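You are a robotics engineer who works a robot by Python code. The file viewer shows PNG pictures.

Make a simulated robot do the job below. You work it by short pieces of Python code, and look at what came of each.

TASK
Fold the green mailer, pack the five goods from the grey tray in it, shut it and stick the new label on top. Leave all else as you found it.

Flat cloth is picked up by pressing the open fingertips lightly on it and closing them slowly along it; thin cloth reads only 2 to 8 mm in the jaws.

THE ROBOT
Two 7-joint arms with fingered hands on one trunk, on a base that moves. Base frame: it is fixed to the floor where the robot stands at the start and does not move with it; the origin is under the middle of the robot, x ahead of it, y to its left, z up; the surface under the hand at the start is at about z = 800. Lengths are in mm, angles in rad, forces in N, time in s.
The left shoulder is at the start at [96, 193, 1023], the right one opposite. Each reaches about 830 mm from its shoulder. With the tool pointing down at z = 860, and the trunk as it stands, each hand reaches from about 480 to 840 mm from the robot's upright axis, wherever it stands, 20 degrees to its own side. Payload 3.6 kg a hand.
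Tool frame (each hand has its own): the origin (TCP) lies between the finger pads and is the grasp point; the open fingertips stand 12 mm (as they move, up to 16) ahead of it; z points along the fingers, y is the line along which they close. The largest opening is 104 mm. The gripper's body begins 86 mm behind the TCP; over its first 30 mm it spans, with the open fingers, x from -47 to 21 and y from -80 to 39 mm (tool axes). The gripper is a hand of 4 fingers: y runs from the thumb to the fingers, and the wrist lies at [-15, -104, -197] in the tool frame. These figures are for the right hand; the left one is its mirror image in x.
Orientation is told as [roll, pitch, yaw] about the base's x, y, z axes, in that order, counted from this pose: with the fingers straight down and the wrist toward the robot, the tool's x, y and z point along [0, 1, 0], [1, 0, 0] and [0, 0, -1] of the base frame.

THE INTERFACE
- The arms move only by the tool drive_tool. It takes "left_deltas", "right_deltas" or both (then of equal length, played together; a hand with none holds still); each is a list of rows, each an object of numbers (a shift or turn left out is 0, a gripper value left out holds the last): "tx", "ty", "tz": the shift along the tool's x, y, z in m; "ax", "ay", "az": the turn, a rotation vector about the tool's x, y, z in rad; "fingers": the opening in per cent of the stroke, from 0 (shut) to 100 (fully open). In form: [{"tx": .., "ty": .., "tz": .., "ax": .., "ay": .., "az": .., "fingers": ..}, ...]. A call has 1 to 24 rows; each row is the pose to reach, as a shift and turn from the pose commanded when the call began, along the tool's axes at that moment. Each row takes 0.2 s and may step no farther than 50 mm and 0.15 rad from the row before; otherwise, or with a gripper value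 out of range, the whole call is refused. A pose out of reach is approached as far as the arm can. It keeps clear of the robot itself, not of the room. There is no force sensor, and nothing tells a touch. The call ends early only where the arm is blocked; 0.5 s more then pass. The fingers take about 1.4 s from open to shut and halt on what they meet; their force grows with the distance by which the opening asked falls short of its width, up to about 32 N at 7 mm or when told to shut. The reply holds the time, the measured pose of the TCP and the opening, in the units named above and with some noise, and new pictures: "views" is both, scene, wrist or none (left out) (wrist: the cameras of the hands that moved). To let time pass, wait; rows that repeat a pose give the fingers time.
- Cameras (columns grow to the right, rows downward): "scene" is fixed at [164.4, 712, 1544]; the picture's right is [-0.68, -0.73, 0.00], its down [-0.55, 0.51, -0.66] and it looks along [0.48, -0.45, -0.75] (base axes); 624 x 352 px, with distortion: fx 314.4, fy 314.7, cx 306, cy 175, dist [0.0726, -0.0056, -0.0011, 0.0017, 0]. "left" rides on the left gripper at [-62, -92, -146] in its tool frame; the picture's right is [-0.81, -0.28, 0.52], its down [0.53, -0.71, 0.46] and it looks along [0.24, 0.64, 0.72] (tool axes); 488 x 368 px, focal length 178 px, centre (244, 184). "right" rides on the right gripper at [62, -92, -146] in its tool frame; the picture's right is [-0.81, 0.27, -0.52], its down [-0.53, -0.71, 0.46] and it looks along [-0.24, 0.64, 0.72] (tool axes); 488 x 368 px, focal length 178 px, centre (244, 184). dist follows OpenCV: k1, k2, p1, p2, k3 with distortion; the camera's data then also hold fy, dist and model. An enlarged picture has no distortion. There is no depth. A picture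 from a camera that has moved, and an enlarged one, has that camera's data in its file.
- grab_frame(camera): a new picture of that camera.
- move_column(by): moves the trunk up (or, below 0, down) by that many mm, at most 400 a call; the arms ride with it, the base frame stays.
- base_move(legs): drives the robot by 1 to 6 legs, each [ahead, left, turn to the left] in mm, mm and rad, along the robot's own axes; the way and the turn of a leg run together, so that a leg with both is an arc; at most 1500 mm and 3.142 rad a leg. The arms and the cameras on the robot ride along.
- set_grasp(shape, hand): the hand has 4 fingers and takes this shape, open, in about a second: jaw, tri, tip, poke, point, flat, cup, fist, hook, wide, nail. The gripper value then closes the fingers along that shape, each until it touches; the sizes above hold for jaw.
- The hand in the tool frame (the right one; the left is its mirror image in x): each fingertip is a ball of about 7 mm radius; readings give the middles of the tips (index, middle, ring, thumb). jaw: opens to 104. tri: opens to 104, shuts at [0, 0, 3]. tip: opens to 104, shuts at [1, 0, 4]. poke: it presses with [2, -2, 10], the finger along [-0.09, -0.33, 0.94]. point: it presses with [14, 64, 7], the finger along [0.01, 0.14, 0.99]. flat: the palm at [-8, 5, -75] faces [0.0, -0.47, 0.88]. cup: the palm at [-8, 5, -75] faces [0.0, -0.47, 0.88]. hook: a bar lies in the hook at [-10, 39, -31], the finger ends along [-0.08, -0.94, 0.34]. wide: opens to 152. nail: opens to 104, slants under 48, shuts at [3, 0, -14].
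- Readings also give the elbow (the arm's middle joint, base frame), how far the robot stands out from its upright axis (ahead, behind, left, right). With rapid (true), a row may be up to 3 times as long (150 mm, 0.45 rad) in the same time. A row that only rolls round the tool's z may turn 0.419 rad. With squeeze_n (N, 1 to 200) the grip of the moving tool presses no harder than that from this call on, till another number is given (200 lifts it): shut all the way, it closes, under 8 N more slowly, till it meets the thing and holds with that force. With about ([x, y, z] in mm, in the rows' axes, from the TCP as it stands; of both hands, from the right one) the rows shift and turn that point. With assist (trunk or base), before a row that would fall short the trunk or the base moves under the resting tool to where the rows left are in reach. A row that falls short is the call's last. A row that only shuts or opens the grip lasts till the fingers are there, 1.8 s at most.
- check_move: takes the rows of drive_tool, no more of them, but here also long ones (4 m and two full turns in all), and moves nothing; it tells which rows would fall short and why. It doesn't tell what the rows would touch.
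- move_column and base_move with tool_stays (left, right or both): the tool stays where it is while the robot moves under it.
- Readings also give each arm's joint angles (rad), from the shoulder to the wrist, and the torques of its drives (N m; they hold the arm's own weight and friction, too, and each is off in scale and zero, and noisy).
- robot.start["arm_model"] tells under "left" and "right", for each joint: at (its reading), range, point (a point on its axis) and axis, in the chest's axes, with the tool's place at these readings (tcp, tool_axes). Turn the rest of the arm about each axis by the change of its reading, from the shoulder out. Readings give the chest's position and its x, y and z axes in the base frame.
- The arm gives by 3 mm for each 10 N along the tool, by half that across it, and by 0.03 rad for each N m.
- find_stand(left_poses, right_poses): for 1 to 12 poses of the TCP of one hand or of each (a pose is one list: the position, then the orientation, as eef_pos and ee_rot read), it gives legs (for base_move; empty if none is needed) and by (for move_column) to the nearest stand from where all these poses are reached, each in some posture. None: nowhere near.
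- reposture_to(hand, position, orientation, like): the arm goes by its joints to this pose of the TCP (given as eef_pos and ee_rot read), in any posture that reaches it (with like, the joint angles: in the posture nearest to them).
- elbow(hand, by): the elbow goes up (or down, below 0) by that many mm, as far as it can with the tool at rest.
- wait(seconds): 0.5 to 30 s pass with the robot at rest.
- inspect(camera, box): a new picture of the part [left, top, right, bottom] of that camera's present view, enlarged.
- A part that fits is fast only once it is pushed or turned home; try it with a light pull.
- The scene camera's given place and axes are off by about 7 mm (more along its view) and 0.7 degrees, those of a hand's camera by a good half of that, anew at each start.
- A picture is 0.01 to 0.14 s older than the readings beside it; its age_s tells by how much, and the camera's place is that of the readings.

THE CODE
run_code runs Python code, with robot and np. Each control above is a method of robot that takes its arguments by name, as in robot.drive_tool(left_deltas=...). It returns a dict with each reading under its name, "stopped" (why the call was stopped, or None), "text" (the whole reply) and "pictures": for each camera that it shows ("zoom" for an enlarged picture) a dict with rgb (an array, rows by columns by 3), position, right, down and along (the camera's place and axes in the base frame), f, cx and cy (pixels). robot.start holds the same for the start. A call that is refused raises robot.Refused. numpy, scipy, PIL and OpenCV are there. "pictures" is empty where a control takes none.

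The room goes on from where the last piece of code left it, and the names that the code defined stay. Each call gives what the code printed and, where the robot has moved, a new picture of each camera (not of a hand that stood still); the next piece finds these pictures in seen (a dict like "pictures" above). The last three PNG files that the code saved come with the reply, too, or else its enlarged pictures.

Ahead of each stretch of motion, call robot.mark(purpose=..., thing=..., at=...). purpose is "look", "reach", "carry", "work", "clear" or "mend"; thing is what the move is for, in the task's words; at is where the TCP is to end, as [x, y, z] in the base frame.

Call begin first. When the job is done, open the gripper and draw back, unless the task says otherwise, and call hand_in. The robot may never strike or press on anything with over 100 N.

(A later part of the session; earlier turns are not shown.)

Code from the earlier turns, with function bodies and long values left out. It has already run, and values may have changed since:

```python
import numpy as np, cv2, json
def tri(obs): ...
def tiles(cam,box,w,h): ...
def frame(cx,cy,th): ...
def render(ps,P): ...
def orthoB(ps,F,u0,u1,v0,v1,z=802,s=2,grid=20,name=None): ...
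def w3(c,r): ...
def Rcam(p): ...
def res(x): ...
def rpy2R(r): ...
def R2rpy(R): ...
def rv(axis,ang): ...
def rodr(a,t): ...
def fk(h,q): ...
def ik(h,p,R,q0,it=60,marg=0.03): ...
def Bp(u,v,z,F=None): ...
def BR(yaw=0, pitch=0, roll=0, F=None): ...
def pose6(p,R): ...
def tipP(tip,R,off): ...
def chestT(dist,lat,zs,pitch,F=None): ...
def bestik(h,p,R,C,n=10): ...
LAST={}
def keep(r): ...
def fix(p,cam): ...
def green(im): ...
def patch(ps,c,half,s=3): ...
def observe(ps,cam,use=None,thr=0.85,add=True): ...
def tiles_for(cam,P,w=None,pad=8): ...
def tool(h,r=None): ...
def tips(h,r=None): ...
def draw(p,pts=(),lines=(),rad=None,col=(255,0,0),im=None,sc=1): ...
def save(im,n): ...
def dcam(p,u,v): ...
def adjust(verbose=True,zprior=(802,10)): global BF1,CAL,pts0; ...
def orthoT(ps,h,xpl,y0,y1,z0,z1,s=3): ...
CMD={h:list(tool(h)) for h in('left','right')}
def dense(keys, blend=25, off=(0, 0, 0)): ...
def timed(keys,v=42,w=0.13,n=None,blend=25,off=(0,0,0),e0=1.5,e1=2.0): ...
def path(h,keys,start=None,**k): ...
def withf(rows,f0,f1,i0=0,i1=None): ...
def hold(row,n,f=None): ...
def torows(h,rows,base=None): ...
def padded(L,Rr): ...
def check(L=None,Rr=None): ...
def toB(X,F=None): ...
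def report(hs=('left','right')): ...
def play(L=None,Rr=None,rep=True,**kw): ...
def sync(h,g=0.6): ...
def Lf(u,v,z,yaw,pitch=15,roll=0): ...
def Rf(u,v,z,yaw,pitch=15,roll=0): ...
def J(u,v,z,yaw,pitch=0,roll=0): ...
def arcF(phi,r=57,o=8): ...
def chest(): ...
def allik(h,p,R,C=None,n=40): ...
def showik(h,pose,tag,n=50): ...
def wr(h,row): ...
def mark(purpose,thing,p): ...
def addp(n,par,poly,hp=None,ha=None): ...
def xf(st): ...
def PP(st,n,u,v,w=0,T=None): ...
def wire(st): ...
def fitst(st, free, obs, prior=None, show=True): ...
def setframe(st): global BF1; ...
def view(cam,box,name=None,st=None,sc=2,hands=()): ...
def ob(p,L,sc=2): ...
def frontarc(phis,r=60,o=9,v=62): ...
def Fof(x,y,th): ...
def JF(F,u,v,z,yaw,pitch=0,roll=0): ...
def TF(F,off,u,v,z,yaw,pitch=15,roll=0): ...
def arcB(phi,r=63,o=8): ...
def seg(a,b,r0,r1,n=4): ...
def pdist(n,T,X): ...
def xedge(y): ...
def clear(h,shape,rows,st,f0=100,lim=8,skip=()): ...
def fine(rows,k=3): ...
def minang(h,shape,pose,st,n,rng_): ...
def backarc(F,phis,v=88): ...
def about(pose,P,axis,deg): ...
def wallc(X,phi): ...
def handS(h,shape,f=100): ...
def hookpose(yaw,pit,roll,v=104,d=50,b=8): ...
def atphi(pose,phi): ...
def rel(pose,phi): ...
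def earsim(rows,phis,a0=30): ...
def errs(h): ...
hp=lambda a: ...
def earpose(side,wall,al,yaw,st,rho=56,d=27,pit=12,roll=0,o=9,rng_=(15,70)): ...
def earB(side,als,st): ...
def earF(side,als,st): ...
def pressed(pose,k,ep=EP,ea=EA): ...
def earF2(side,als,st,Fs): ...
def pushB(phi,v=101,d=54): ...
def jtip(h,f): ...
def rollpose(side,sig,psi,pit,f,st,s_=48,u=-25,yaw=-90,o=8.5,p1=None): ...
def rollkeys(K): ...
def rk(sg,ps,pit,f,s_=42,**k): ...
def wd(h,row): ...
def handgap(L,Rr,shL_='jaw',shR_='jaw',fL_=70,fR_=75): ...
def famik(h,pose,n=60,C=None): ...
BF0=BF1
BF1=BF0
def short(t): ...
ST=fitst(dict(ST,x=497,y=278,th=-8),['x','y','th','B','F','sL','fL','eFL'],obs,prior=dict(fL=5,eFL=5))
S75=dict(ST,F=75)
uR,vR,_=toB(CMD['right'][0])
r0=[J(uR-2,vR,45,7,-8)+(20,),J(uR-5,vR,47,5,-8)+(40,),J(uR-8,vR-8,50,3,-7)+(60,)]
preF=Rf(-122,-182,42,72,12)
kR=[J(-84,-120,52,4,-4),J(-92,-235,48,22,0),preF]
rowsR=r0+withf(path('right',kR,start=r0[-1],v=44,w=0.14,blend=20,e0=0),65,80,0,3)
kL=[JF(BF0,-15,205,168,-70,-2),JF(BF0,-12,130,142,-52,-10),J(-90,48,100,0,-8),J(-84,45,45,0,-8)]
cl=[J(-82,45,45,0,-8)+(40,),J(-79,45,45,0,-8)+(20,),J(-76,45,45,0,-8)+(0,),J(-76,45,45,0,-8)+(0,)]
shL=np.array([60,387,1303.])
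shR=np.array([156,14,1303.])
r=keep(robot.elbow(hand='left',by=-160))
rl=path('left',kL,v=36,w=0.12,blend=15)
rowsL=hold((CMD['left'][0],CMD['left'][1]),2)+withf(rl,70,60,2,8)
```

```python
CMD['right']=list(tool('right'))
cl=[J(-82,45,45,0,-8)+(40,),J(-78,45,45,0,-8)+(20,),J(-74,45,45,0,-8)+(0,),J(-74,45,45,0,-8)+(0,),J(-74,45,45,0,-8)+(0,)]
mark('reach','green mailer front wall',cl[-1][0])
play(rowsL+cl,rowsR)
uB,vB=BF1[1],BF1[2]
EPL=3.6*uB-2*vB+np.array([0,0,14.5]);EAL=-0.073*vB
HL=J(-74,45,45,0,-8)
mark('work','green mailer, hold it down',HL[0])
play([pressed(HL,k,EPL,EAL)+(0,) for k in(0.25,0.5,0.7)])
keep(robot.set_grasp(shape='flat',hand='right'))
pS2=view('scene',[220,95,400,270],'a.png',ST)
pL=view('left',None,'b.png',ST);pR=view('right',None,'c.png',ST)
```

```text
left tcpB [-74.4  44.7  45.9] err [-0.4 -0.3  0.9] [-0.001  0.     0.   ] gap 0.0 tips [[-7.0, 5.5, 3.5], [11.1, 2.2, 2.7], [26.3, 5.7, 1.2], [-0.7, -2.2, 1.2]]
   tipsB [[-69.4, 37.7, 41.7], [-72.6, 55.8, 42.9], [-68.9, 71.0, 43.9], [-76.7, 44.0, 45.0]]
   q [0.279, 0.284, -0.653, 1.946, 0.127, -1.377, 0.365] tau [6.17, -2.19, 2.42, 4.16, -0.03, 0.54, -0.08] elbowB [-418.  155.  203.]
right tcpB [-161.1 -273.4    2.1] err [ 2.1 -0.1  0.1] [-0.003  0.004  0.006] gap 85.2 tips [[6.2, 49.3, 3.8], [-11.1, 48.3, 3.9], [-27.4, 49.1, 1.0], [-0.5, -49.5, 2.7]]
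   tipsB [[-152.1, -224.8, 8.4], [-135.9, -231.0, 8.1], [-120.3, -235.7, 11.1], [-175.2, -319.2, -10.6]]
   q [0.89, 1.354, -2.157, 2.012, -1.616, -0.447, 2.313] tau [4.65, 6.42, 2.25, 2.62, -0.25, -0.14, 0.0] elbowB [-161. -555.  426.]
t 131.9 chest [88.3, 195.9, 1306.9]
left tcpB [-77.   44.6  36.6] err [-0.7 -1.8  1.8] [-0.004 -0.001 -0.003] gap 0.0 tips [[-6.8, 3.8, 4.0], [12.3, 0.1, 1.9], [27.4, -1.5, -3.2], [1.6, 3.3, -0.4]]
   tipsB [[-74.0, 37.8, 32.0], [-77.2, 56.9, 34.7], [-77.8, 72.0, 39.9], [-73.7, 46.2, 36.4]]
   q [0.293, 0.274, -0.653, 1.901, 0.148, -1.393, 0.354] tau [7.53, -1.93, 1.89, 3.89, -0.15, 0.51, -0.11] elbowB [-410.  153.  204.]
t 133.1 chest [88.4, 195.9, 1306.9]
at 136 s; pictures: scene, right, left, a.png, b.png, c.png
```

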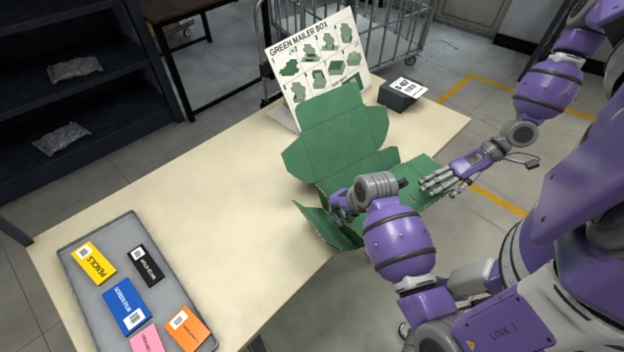

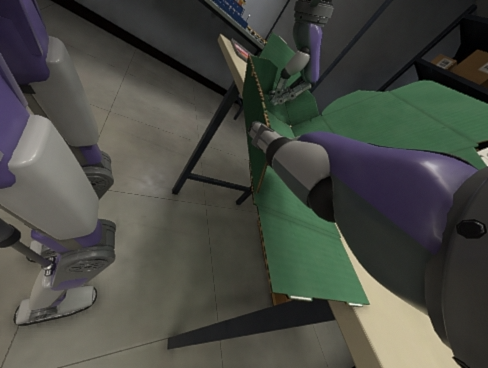

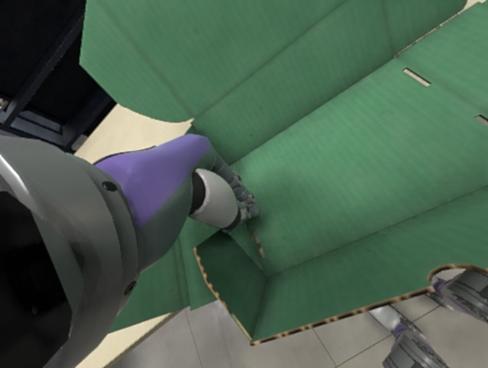

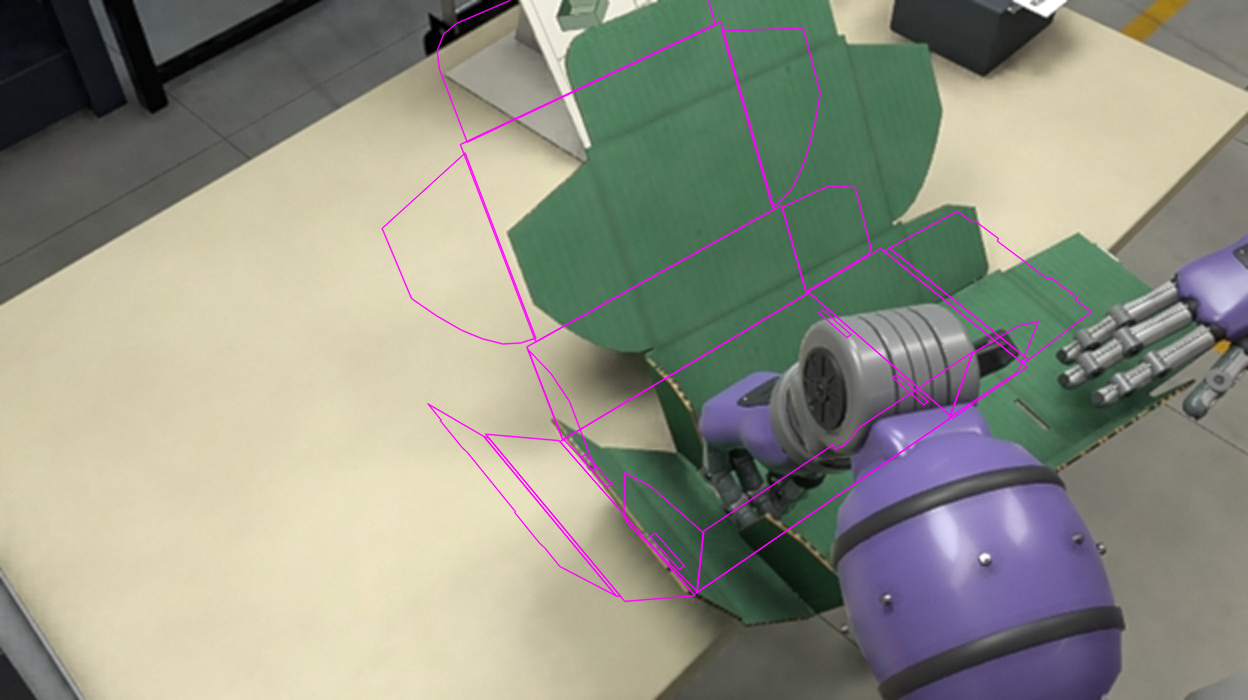

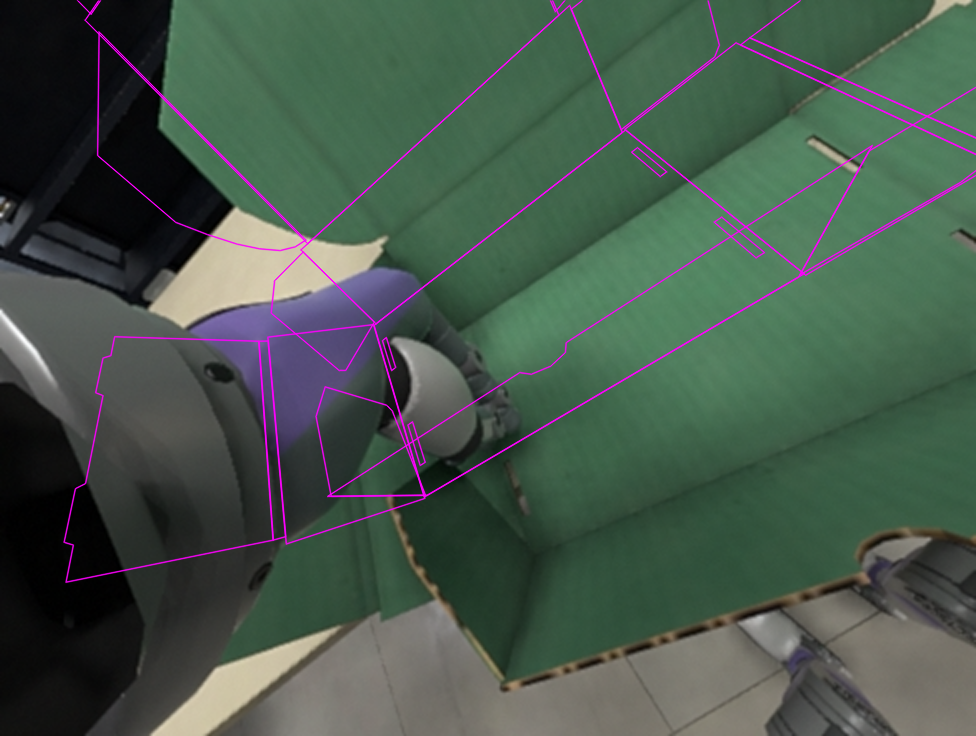

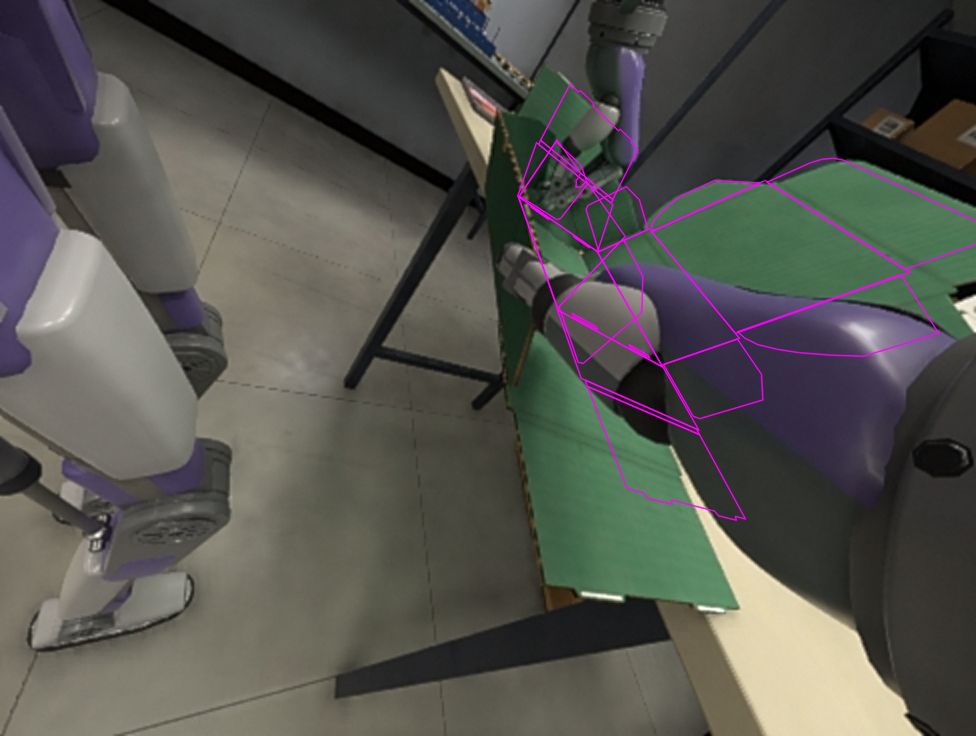

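```python
obs=ob(pS2,[(507,232,'fL',272.3,178),(534,302,'fL',220.4,178),(927,44,'fR',272.3,-178),(942,110,'fR',220.4,-178),(975,207,'eBR',136.3,-189.2),(988,266,'eBR',82.5,-189.2),(646,356,'B',154,117.5),(552,418,'iL',70.3,281),(745,625,'sL',-77.5,199.3),(1079,233,'iR',70.3,-281)])+ob(pL,[(503,688,'F',-154,117.5),(159,126,'fL',220.4,178)])+ob(pR,[(738,607,'iR',70.3,-281),(546,587,'iR',-70.3,-281),(498,111,'F',-154,117.5)])
ST=fitst(dict(ST,x=430,y=200,F=75),['x','y','z','th','rx','ry','B','F','sL','fL','sR'],obs,prior=dict(fL=5,sR=5))
setframe(ST);report()
pS2=view('scene',[270,95,450,270],'a.png',ST)
pL=view('left',None,'b.png',ST,hands=['left']);pR=view('right',None,'c.png',ST,hands=['left','right'])
```

```text
{'x': 428.0, 'y': 223.5, 'z': 804.0, 'th': -9.3, 'rx': 2.4, 'ry': -4.3, 'B': 53.2, 'F': 68.8, 'sL': 39.6, 'fL': 3.4, 'sR': 2.8} res [13.1  9.9  3.2  2.3  2.4  2.9  8.8  1.   2.   3.8  2.5 29.5  3.2  5.2  3.7]
left tcpB [-19.8  96.6  36.7] err [-0.8 -1.7  1.9] [-0.002 -0.001 -0.004] gap 0.0 tips [[-5.8, 4.9, 5.0], [10.2, 0.6, 3.0], [27.8, -0.3, -2.2], [-0.2, 4.4, 0.2]]
   tipsB [[-15.7, 91.0, 30.9], [-20.3, 106.8, 33.6], [-21.0, 124.4, 38.9], [-15.6, 96.6, 35.7]]
   q [0.293, 0.274, -0.653, 1.901, 0.148, -1.393, 0.354] tau [7.73, -1.17, 2.71, 4.26, 0.0, 0.59, -0.05] elbowB [-361.  188.  204.]
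right tcpB [ -87.8 -225.2    2. ] err [ 1.9 -0.   0. ] [-0.003  0.004  0.006] gap 95.8 tips [[10.8, 93.1, -19.8], [-10.8, 104.1, -16.6], [-32.5, 90.6, -18.3], [48.4, 52.8, -46.4]]
   tipsB [[-76.0, -138.2, 40.4], [-52.2, -132.7, 39.4], [-34.7, -151.3, 38.3], [-123.8, -172.0, 58.3]]
   q [0.89, 1.354, -2.157, 2.012, -1.614, -0.447, 2.311] tau [5.33, 6.61, 2.34, 2.68, -0.31, -0.35, 0.06] elbowB [ -73. -507.  426.]
t 134.1 chest [88.3, 195.9, 1306.9]
at 139 s; pictures: a.png, b.png, c.png
```

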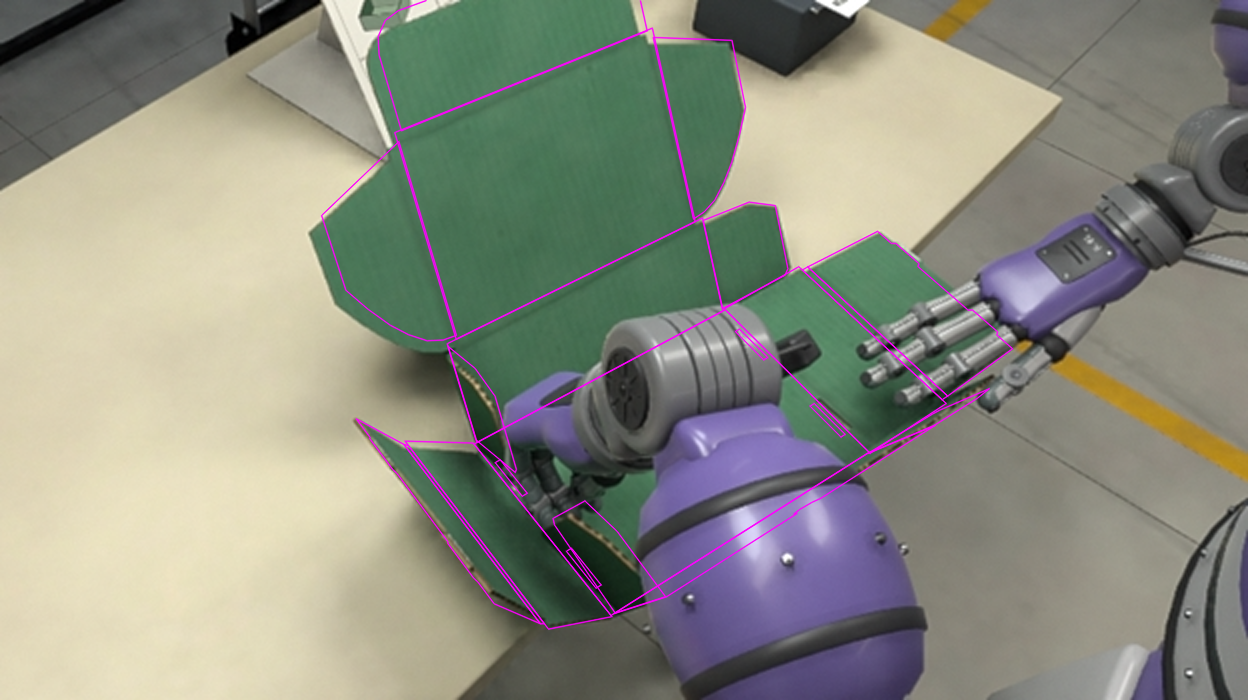

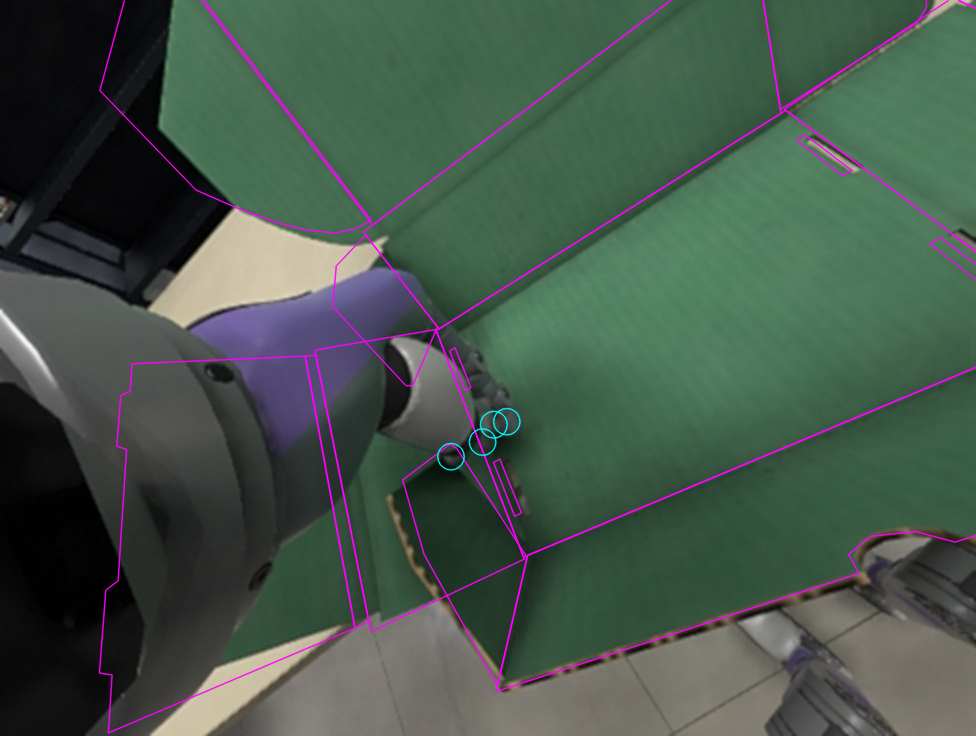

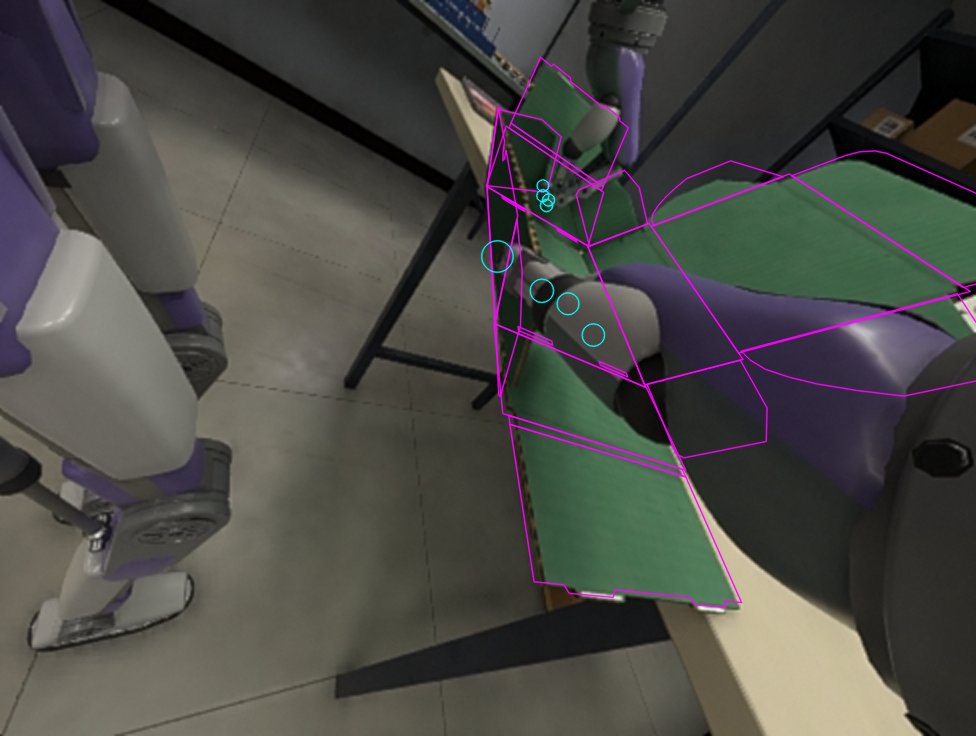

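```python
obs=obs[:11]+obs[12:]+ob(pL,[(383,240,'B',154,117.5),(792,110,'base',76.5,-117.5),(390,497,'eFL',-148.8,164.3)])
ST=fitst(dict(ST,z=802,rx=0,ry=0,fL=-8,sR=0),['x','y','z','th','rx','ry','B','F','sL','fL','sR','eFL'],obs,prior=dict(fL=5,sR=5,z=2,rx=2,ry=2))
setframe(ST);report()
pS2=view('scene',[320,190,424,260],'a.png',ST)
pL=view('left',[160,150,320,290],'b.png',ST,hands=['left']);pR=view('right',[200,40,400,220],'c.png',ST,hands=['left','right'])
```

```text
{'x': 426.7, 'y': 219.8, 'z': 801.5, 'th': -9.4, 'rx': -0.0, 'ry': 0.2, 'B': 57.1, 'F': 70.4, 'sL': 41.6, 'fL': -8.7, 'sR': 0.6, 'eFL': 80.4} res [ 0.9  0.1  0.8  0.6  1.1  2.   1.2  1.1  1.9  0.7  7.7  2.2  0.2  7.3  2.5  2.2 15.8]
left tcpB [-19.4 100.5  36.7] err [-0.8 -1.7  1.9] [-0.002 -0.001 -0.004] gap 0.0 tips [[-5.8, 4.9, 5.0], [10.2, 0.6, 3.0], [27.8, -0.3, -2.2], [-0.2, 4.4, 0.2]]
   tipsB [[-15.2, 94.9, 30.9], [-19.8, 110.7, 33.6], [-20.6, 128.3, 38.9], [-15.1, 100.5, 35.7]]
   q [0.293, 0.274, -0.653, 1.901, 0.148, -1.393, 0.354] tau [7.73, -1.17, 2.71, 4.26, 0.0, 0.59, -0.05] elbowB [-360.  191.  204.]
right tcpB [ -86.5 -221.5    2. ] err [ 1.9 -0.   0. ] [-0.003  0.004  0.006] gap 95.8 tips [[10.8, 93.1, -19.8], [-10.8, 104.1, -16.6], [-32.5, 90.6, -18.3], [48.4, 52.8, -46.4]]
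   tipsB [[-74.9, -134.5, 40.4], [-51.1, -128.9, 39.4], [-33.6, -147.5, 38.3], [-122.6, -168.5, 58.3]]
   q [0.89, 1.354, -2.157, 2.012, -1.614, -0.447, 2.311] tau [5.33, 6.61, 2.34, 2.68, -0.31, -0.35, 0.06] elbowB [ -71. -503.  426.]
t 134.1 chest [88.3, 195.9, 1306.9]
at 142 s; pictures: a.png, b.png, c.png
```

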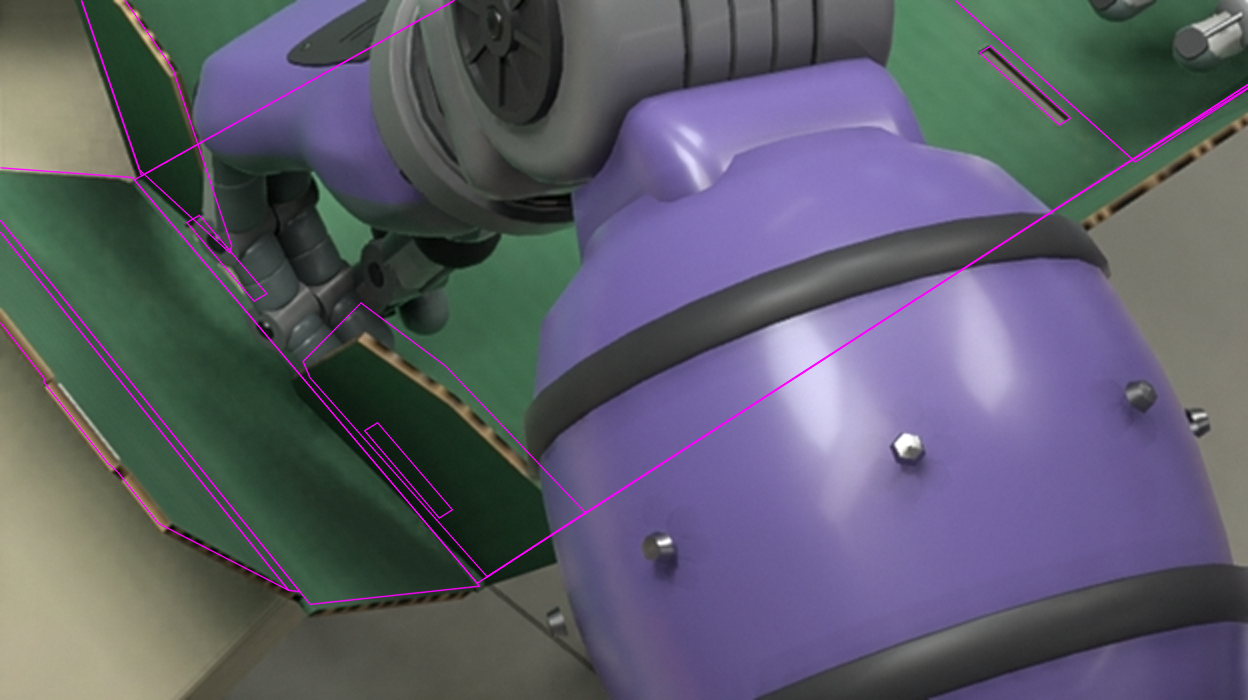

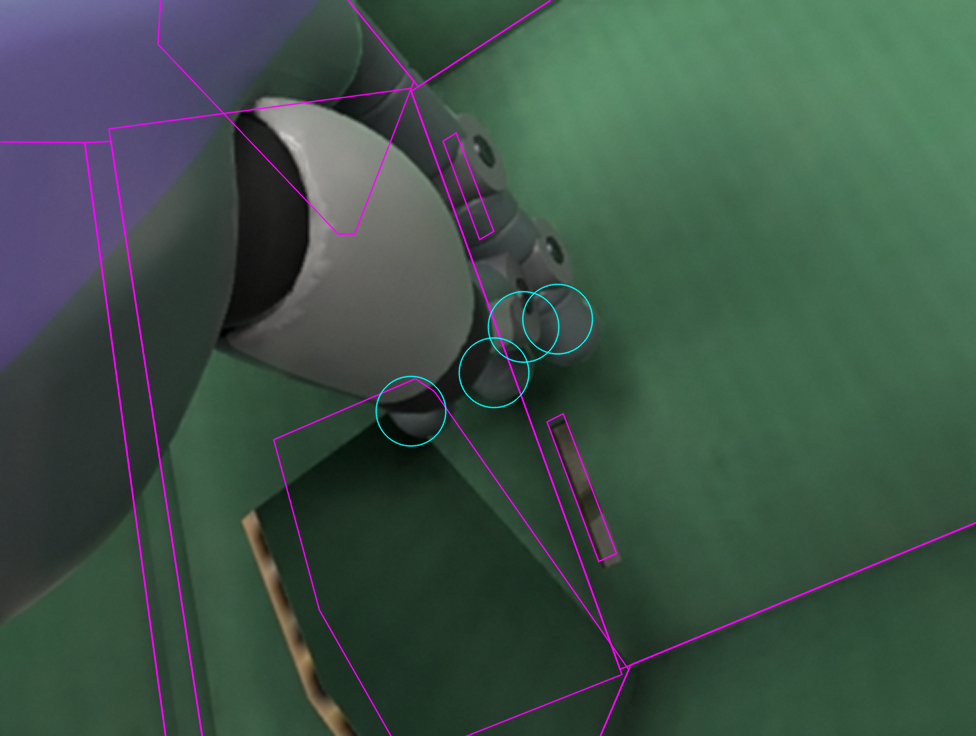

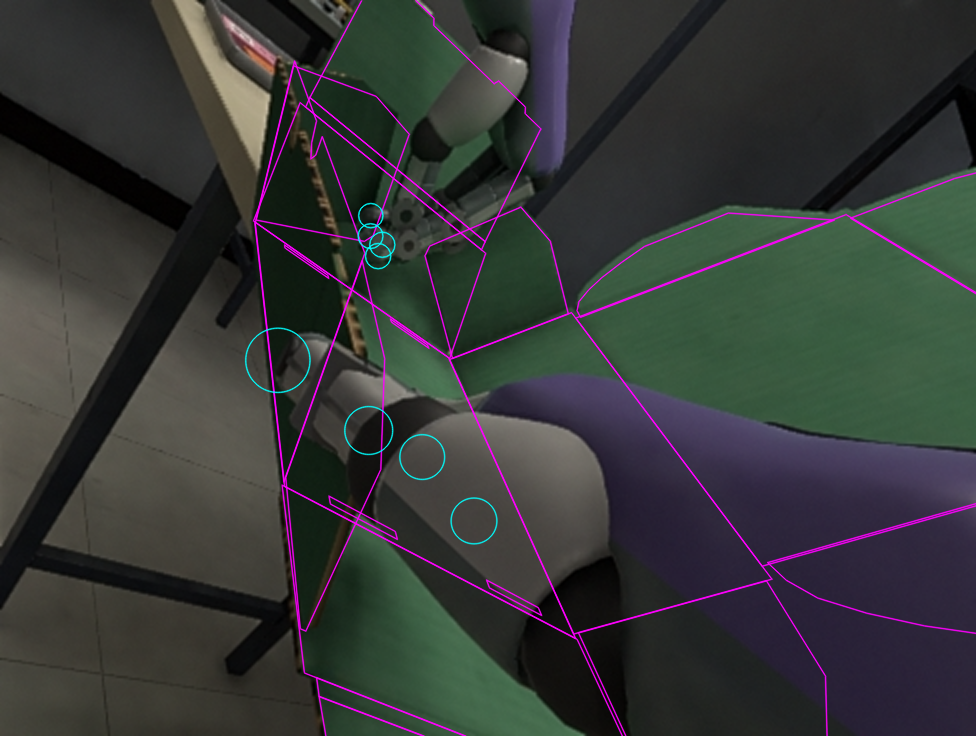

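```python
o2=[o for o in obs if o[3] not in('eFL','F')]+ob(pS2,[(365,337,'eFL',-136.3,189.2),(455,407,'eFL',-148.8,164.3)])+ob(pL,[(248,515,'eFL',-136.3,189.2),(315,700,'eFL',-148.8,164.3)])+ob(pR,[(281,62,'F',-154,117.5),(303,630,'eFR',-82.5,-189.2)])+[o for o in obs if o[3]=='F']
ST=fitst(dict(ST,z=802,rx=0,ry=0),['x','y','th','B','F','sL','fL','sR','eFL','eFR'],o2,prior=dict(fL=5,sR=5,eFR=10));setframe(ST)
pc=CMD['right']
kR=[(pc[0]+BF1[1]*3-BF1[2]*45+[0,0,3],pc[1]),(pc[0]-BF1[2]*80+[0,0,10],pc[1])]
rowsR=path('right',kR,v=25)
kL=[J(-12,78,52,3,-6),J(-25,55,106,2,-2),J(-106,45,102,0,6)]
rowsL=withf(path('left',kL,v=30,blend=15),0,65,3,8)
print(len(rowsL),len(rowsR))
print('R',clear('right','flat',fine([(pc[0],pc[1],None)]+rowsR),ST,lim=12));print('L',clear('left','jaw',fine([tuple(CMD['left'])+(0,)]+rowsL),ST,0,lim=12))
nx=[J(-99,45,45,0,10)+(65,)]
print('L2',clear('left','jaw',fine([rowsL[-1]]+nx,8),ST,65,lim=15))
print(check(rowsL+nx,rowsR))
```

```text
{'x': 426.2, 'y': 219.7, 'th': -9.3, 'B': 56.8, 'F': 65.2, 'sL': 41.5, 'fL': -8.8, 'sR': 0.4, 'eFL': 74.8, 'eFR': -0.8} res [1.1 0.1 1.3 1.1 1.6 2.  1.3 0.8 1.7 0.9 2.2 0.4 2.7 1.7 0.4 1.8 1.6 1.5 2.7 0.2 1.5 3. ]
8 5
R index-eFR:6.9@0 thumb-eFR:0.4@0
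L middle-eBL:9.1@0 ring-eFL:-0.5@0 ring-eBL:3@0 ring-sL:9.3@0
L2 
every row is in reach
at 142 s; pictures: scene
```

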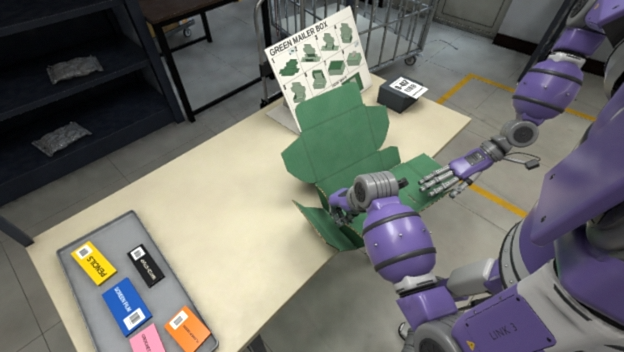

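```python
uB,vB=BF1[1],BF1[2];Z=np.array([0,0,1.])
rowsR=[(pc[0]-uB*5+Z*5,pc[1],None),(pc[0]-uB*12+Z*18-vB*4,pc[1],None)]
rowsR+=path('right',[(pc[0]-uB*14+Z*22-vB*80,pc[1])],start=rowsR[-1],v=25,e0=1)
rowsL=[J(-15,93,38,3,-8)+(0,)]
rowsL+=withf(path('left',[J(-12,72,52,3,-6),J(-25,52,106,2,-2),J(-106,45,102,0,6)],start=rowsL[-1],v=30,blend=15,e0=1),0,65,3,8)
print('R',clear('right','flat',fine(rowsR),ST,lim=12));print('L',clear('left','jaw',fine(rowsL),ST,0,lim=12))
t=check(rowsL,rowsR);assert 'short' not in t,t
mark('mend','green mailer front wall',rowsL[-1][0]);play(rowsL,rowsR)
pS2=view('scene',[270,95,450,270],'a.png',ST)
pL=view('left',None,'b.png',ST,hands=['left']);pR=view('right',None,'c.png',ST)
```

```text
R index-eFR:4@3 thumb-eFR:4.2@0
L ring-eFL:9.4@0 ring-eBL:5.1@0
left tcpB [-108.3   44.6  103.4] err [-2.3 -0.   1.4] [ 0.001  0.001 -0.   ] gap 44.3 tips [[-5.9, 31.5, 3.9], [10.5, 32.9, 4.5], [26.3, 33.9, 0.4], [0.1, -33.3, 3.0]]
   tipsB [[-76.6, 38.7, 102.8], [-75.1, 55.1, 102.4], [-74.5, 70.9, 106.5], [-141.1, 44.7, 97.0]]
   q [0.028, 0.522, -0.887, 2.416, -0.22, -1.286, 0.621] tau [2.82, -0.4, 2.07, 4.31, -0.19, 0.61, -0.05] elbowB [-465.  220.  219.]
right tcpB [-101.6 -302.7   25. ] err [ 0.5 -1.3  1. ] [-0.003  0.004  0.006] gap 0.1 tips [[10.6, 92.4, -22.1], [-11.7, 106.0, -20.3], [-31.8, 97.0, -24.0], [40.0, 55.9, -46.8]]
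   tipsB [[-90.0, -216.9, 65.5], [-65.0, -209.3, 66.4], [-47.9, -223.7, 68.2], [-128.7, -248.9, 82.3]]
   q [0.874, 1.564, -2.204, 1.974, -2.129, -0.522, 2.733] tau [1.1, 7.67, 1.1, 1.83, -0.12, -0.63, -0.02] elbowB [-106. -531.  471.]
t 144.2 chest [89.3, 195.4, 1306.5]
at 144 s; pictures: scene, right, left, a.png, b.png, c.png
```

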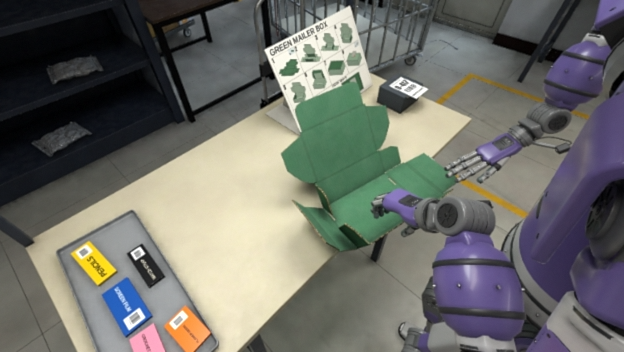

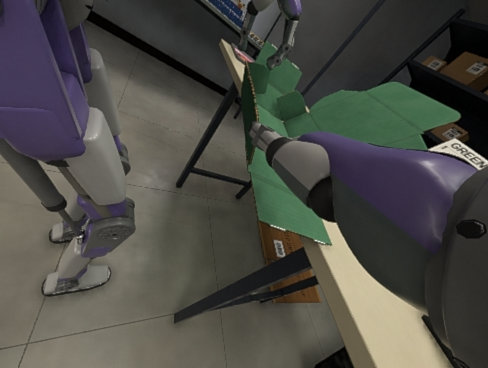

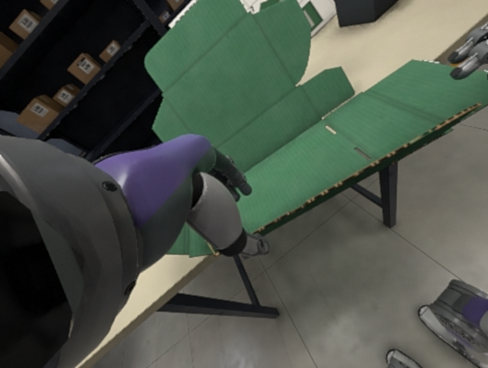

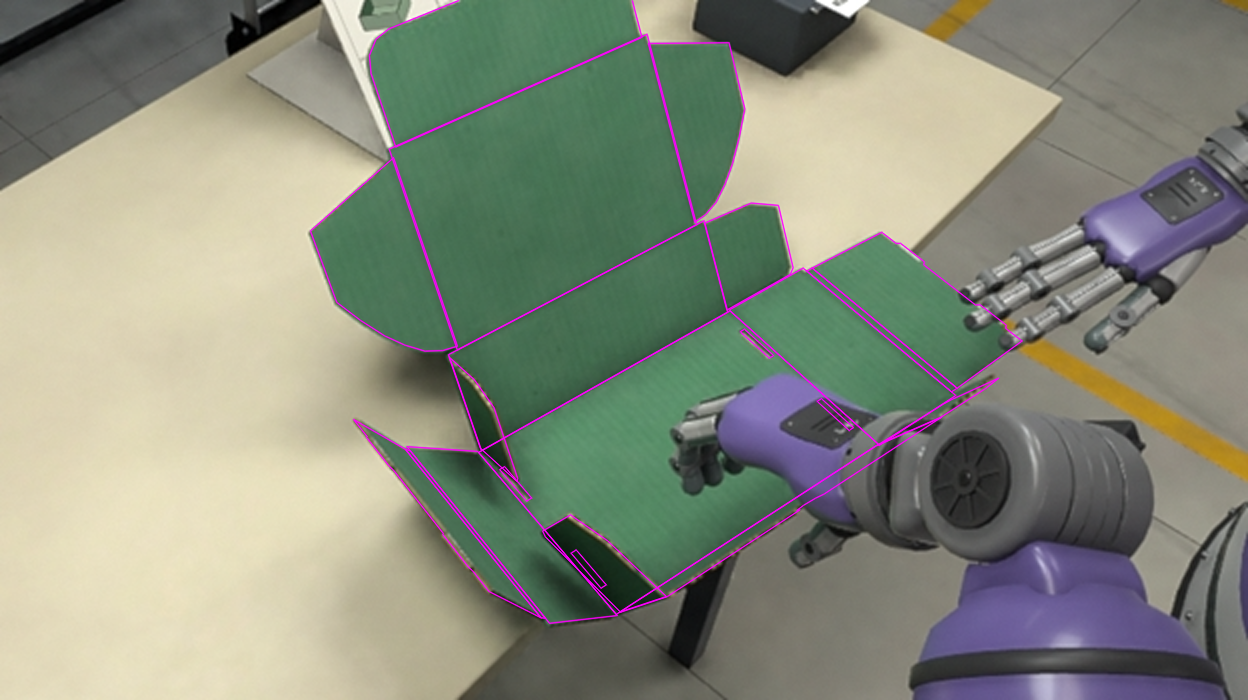

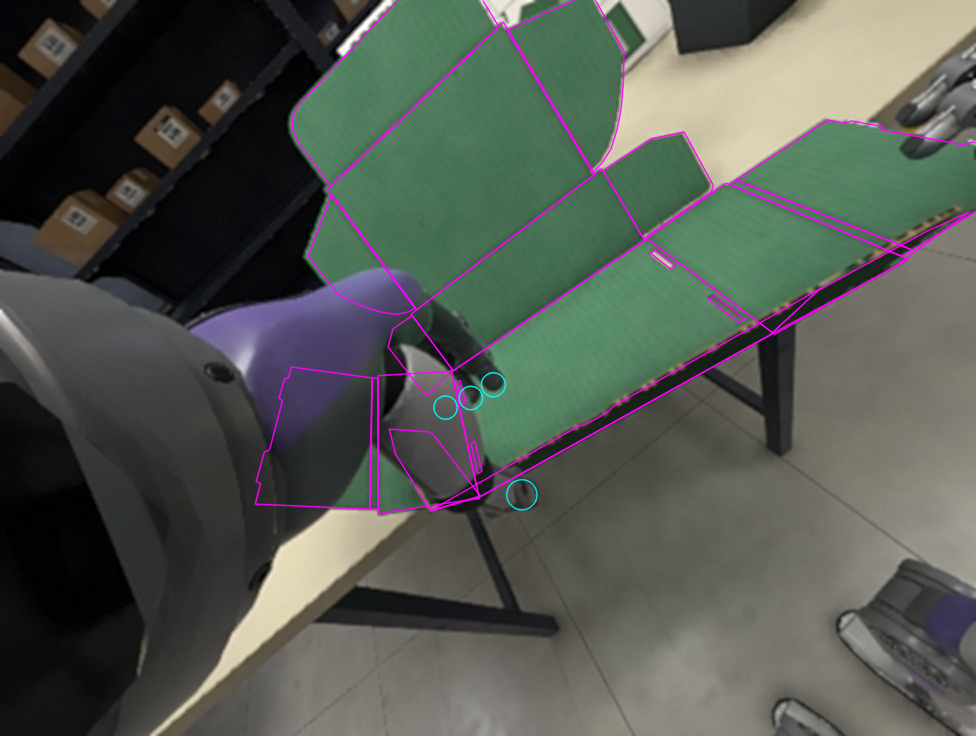

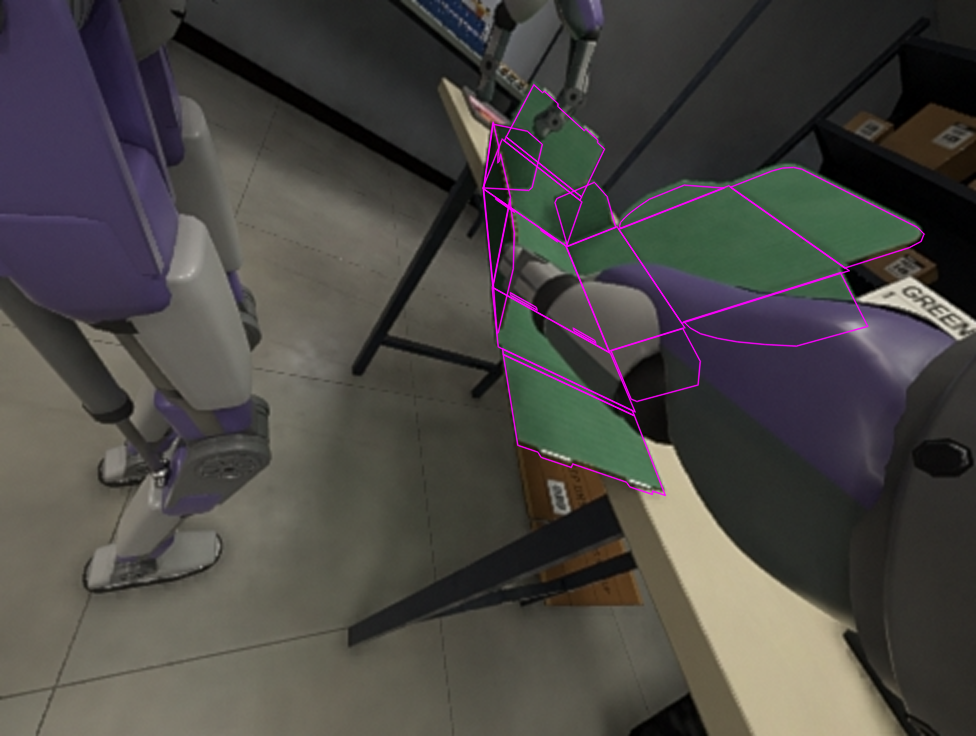

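```python
F2=Fof(488,235,-8)
d=withf(path('left',[J(-96,45,44,0,8)],v=25),62,45,1,3)
c=[J(-96,45,44,0,8)+(0,)]
pe=JF(F2,-74,45,48,0,-8)
m=path('left',[pe],start=c[-1],v=18,w=0.06)
t=check(d+c+m);assert 'short' not in t,t
mark('mend','green mailer front wall',c[-1][0]);play(d+c)
assert abs(LAST['left_fingertips'][1][1]-LAST['left_fingertips'][3][1])>6, 'nothing in the pinch'
mark('mend','green mailer',pe[0]);play(m)
S2=dict(ST,x=488,y=235,th=-8,F=88)
pS2=view('scene',[240,85,420,260],'a.png',S2)
pL=view('left',None,'b.png',S2,hands=['left']);pR=view('right',None,'c.png',S2)
```

```text
left tcpB [-96.4  44.4  45.3] err [-0.5 -0.5  1.3] [-0.001  0.006 -0.001] gap 0.1 tips [[-5.8, 4.0, 3.8], [10.8, 5.2, 3.3], [28.2, 3.8, 0.3], [-0.8, -8.0, 3.1]]
   tipsB [[-92.0, 38.6, 42.1], [-90.8, 55.2, 42.7], [-92.6, 72.6, 45.5], [-103.9, 43.6, 41.2]]
   q [-0.007, 0.51, -0.888, 2.208, -0.298, -1.051, 0.682] tau [1.98, 0.37, 1.5, 4.66, -0.21, 0.56, -0.07] elbowB [-470.  211.  220.]
t 147.6 chest [89.5, 195.5, 1306.5]
left tcpB [-18.1  66.1  48.2] err [-1.9 -2.   0.2] [-0.004  0.003 -0.001] gap 0.0 tips [[-5.8, 4.0, 3.8], [11.4, 3.2, 3.4], [28.7, 2.5, 0.2], [-0.7, -8.1, 1.1]]
   tipsB [[-14.5, 60.4, 43.9], [-15.7, 77.6, 44.3], [-16.3, 94.9, 47.5], [-26.3, 65.2, 48.3]]
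   q [0.367, 0.318, -0.826, 1.962, 0.126, -1.4, 0.513] tau [7.27, -2.22, 2.93, 3.78, -0.18, 0.33, -0.11] elbowB [-348.  208.  209.]
t 149.5 chest [89.6, 195.6, 1306.3]
at 150 s; pictures: scene, left, a.png, b.png, c.png
```

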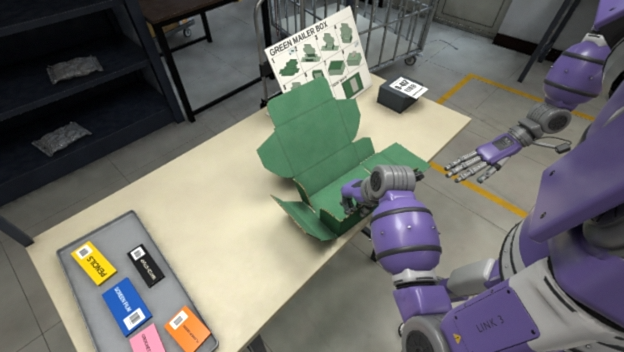

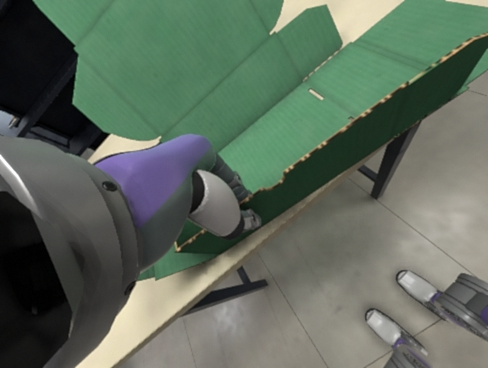

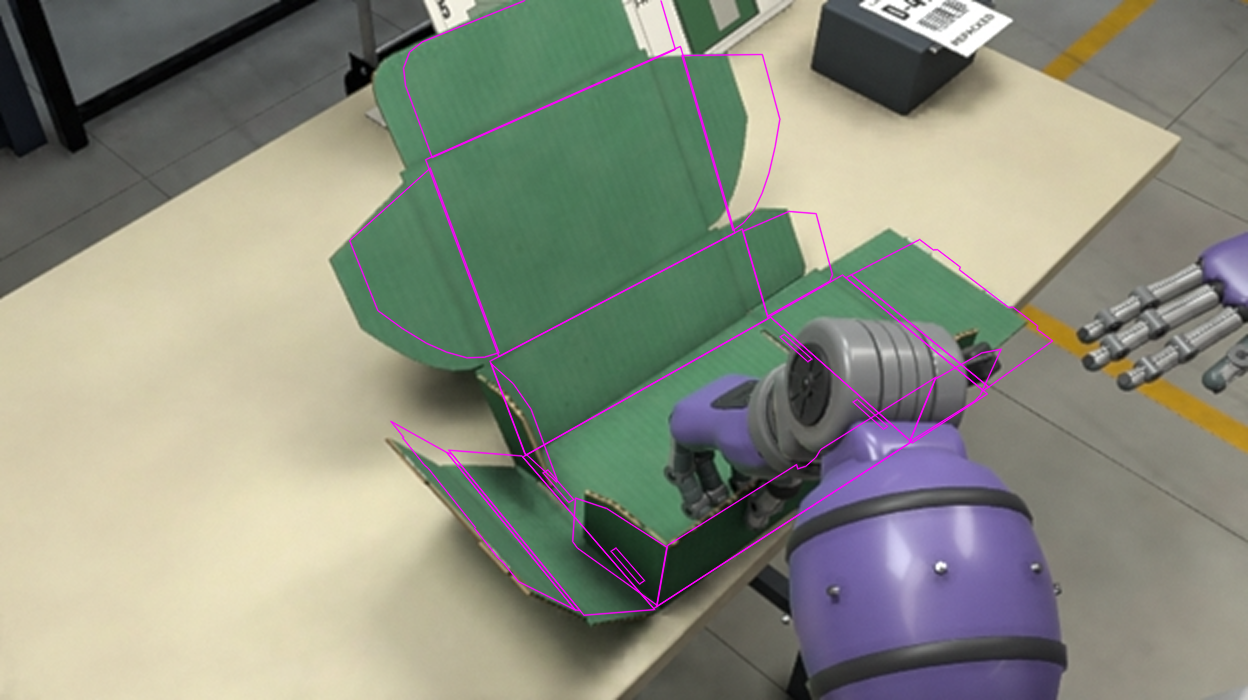

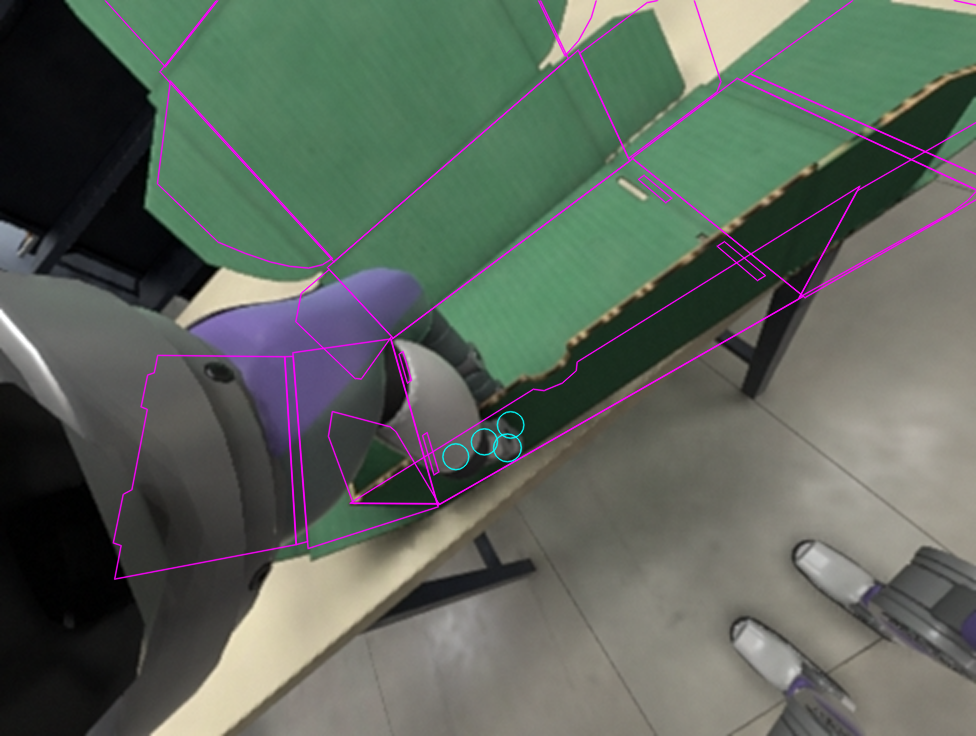

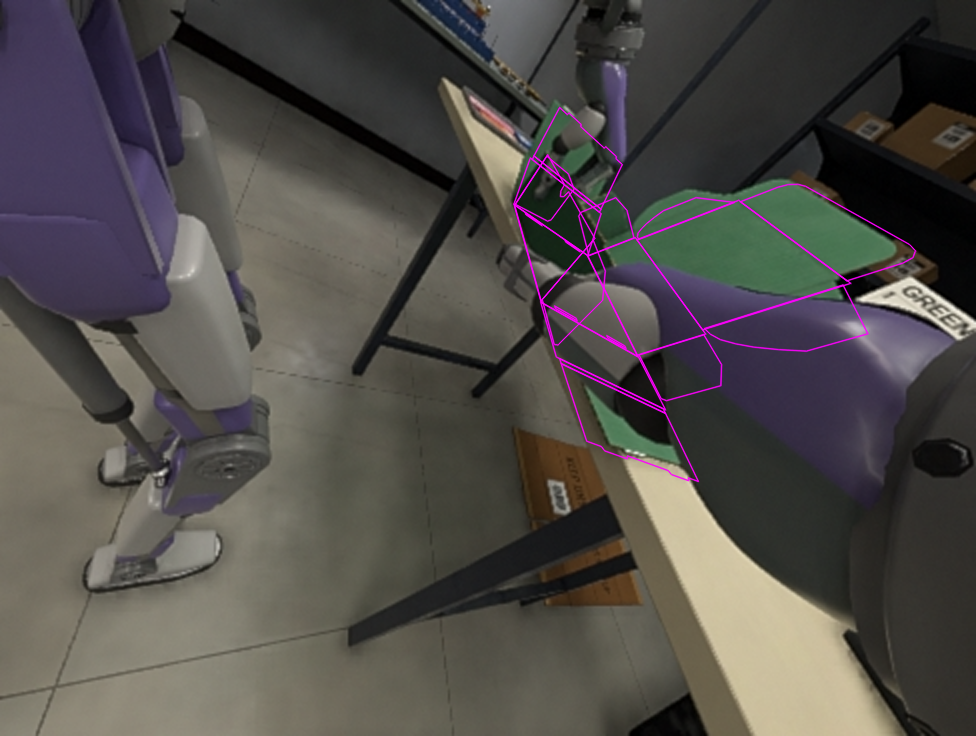

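```python
obs=ob(pS2,[(329,259,'fL',272.3,178),(361,328,'fL',220.4,178),(726,55,'fR',272.3,-178),(748,118,'fR',220.4,-178),(786,209,'eBR',136.3,-189.2),(804,271,'eBR',82.5,-189.2),(478,373,'B',154,117.5),(387,440,'iL',70.3,281),(591,624,'sL',-77.5,199.3),(890,229,'iR',70.3,-281),(1028,323,'iR',-70.3,-281),(672,544,'F',-154,117.5),(586,493,'eFL',-136.3,189.2)])+ob(pL,[(351,500,'F',-154,117.5),(145,205,'fL',220.4,178),(653,8,'eBR',136.3,-189.2),(685,90,'eBR',82.5,-189.2),(568,346,'F',-154,-10.5),(505,390,'F',-154,10.5),(945,78,'eFR',-148.8,-164.3)])
ST=fitst(dict(S2,th=-3),['x','y','z','th','rx','ry','B','F','sL','fL','sR','eFL','eFR'],obs,prior=dict(fL=5,sR=3,z=2,rx=2,ry=2,eFR=3));setframe(ST);report(['left'])
```

```text
{'x': 489.7, 'y': 244.9, 'z': 809.1, 'th': -3.9, 'rx': 2.6, 'ry': -2.3, 'B': 52.1, 'F': 93.4, 'sL': 38.9, 'fL': 3.3, 'sR': 4.2, 'eFL': 84.8, 'eFR': 2.9} res [12.1  9.8  2.2  1.6  1.1  1.1  7.4  1.4  2.5  2.2  2.3  1.8  1.2  8.3 31.4  0.9  0.7  1.7  8.6  3.8]
left tcpB [-73.3  38.1  48.2] err [-1.9 -2.   0.2] [-0.004  0.003 -0.001] gap 0.0 tips [[-5.8, 4.0, 3.8], [11.4, 3.2, 3.4], [28.7, 2.5, 0.2], [-0.7, -8.1, 1.1]]
   tipsB [[-70.4, 32.1, 43.9], [-69.8, 49.3, 44.3], [-68.8, 66.6, 47.5], [-81.5, 38.0, 48.3]]
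   q [0.367, 0.318, -0.826, 1.962, 0.126, -1.4, 0.513] tau [7.27, -2.22, 2.93, 3.78, -0.18, 0.33, -0.11] elbowB [-388.  211.  209.]
t 149.5 chest [89.6, 195.6, 1306.3]
at 150 s; pictures: none, as the robot has not moved
```

```python
obs[14]=obs[14][:3]+('fL',272.3,178)
ST=fitst(dict(S2,th=-3),['x','y','z','th','rx','ry','B','F','sL','fL','sR','eFL','eFR'],obs,prior=dict(fL=5,sR=3,z=2,rx=2,ry=2,eFR=3));setframe(ST)
pS2=view('scene',[240,85,420,260],'a.png',ST)
pL=view('left',None,'b.png',ST,hands=['left'])
```

```text
{'x': 491.6, 'y': 241.8, 'z': 803.0, 'th': -3.9, 'rx': 0.4, 'ry': 0.5, 'B': 56.4, 'F': 90.3, 'sL': 41.8, 'fL': -11.4, 'sR': 1.3, 'eFL': 86.7, 'eFR': 0.9} res [0.6 0.9 0.7 0.6 1.5 1.8 1.7 1.1 0.5 0.8 0.6 3.  0.1 4.  0.7 0.3 1.3 1.8 9.1 0.5]
at 150 s; pictures: a.png, b.png
```

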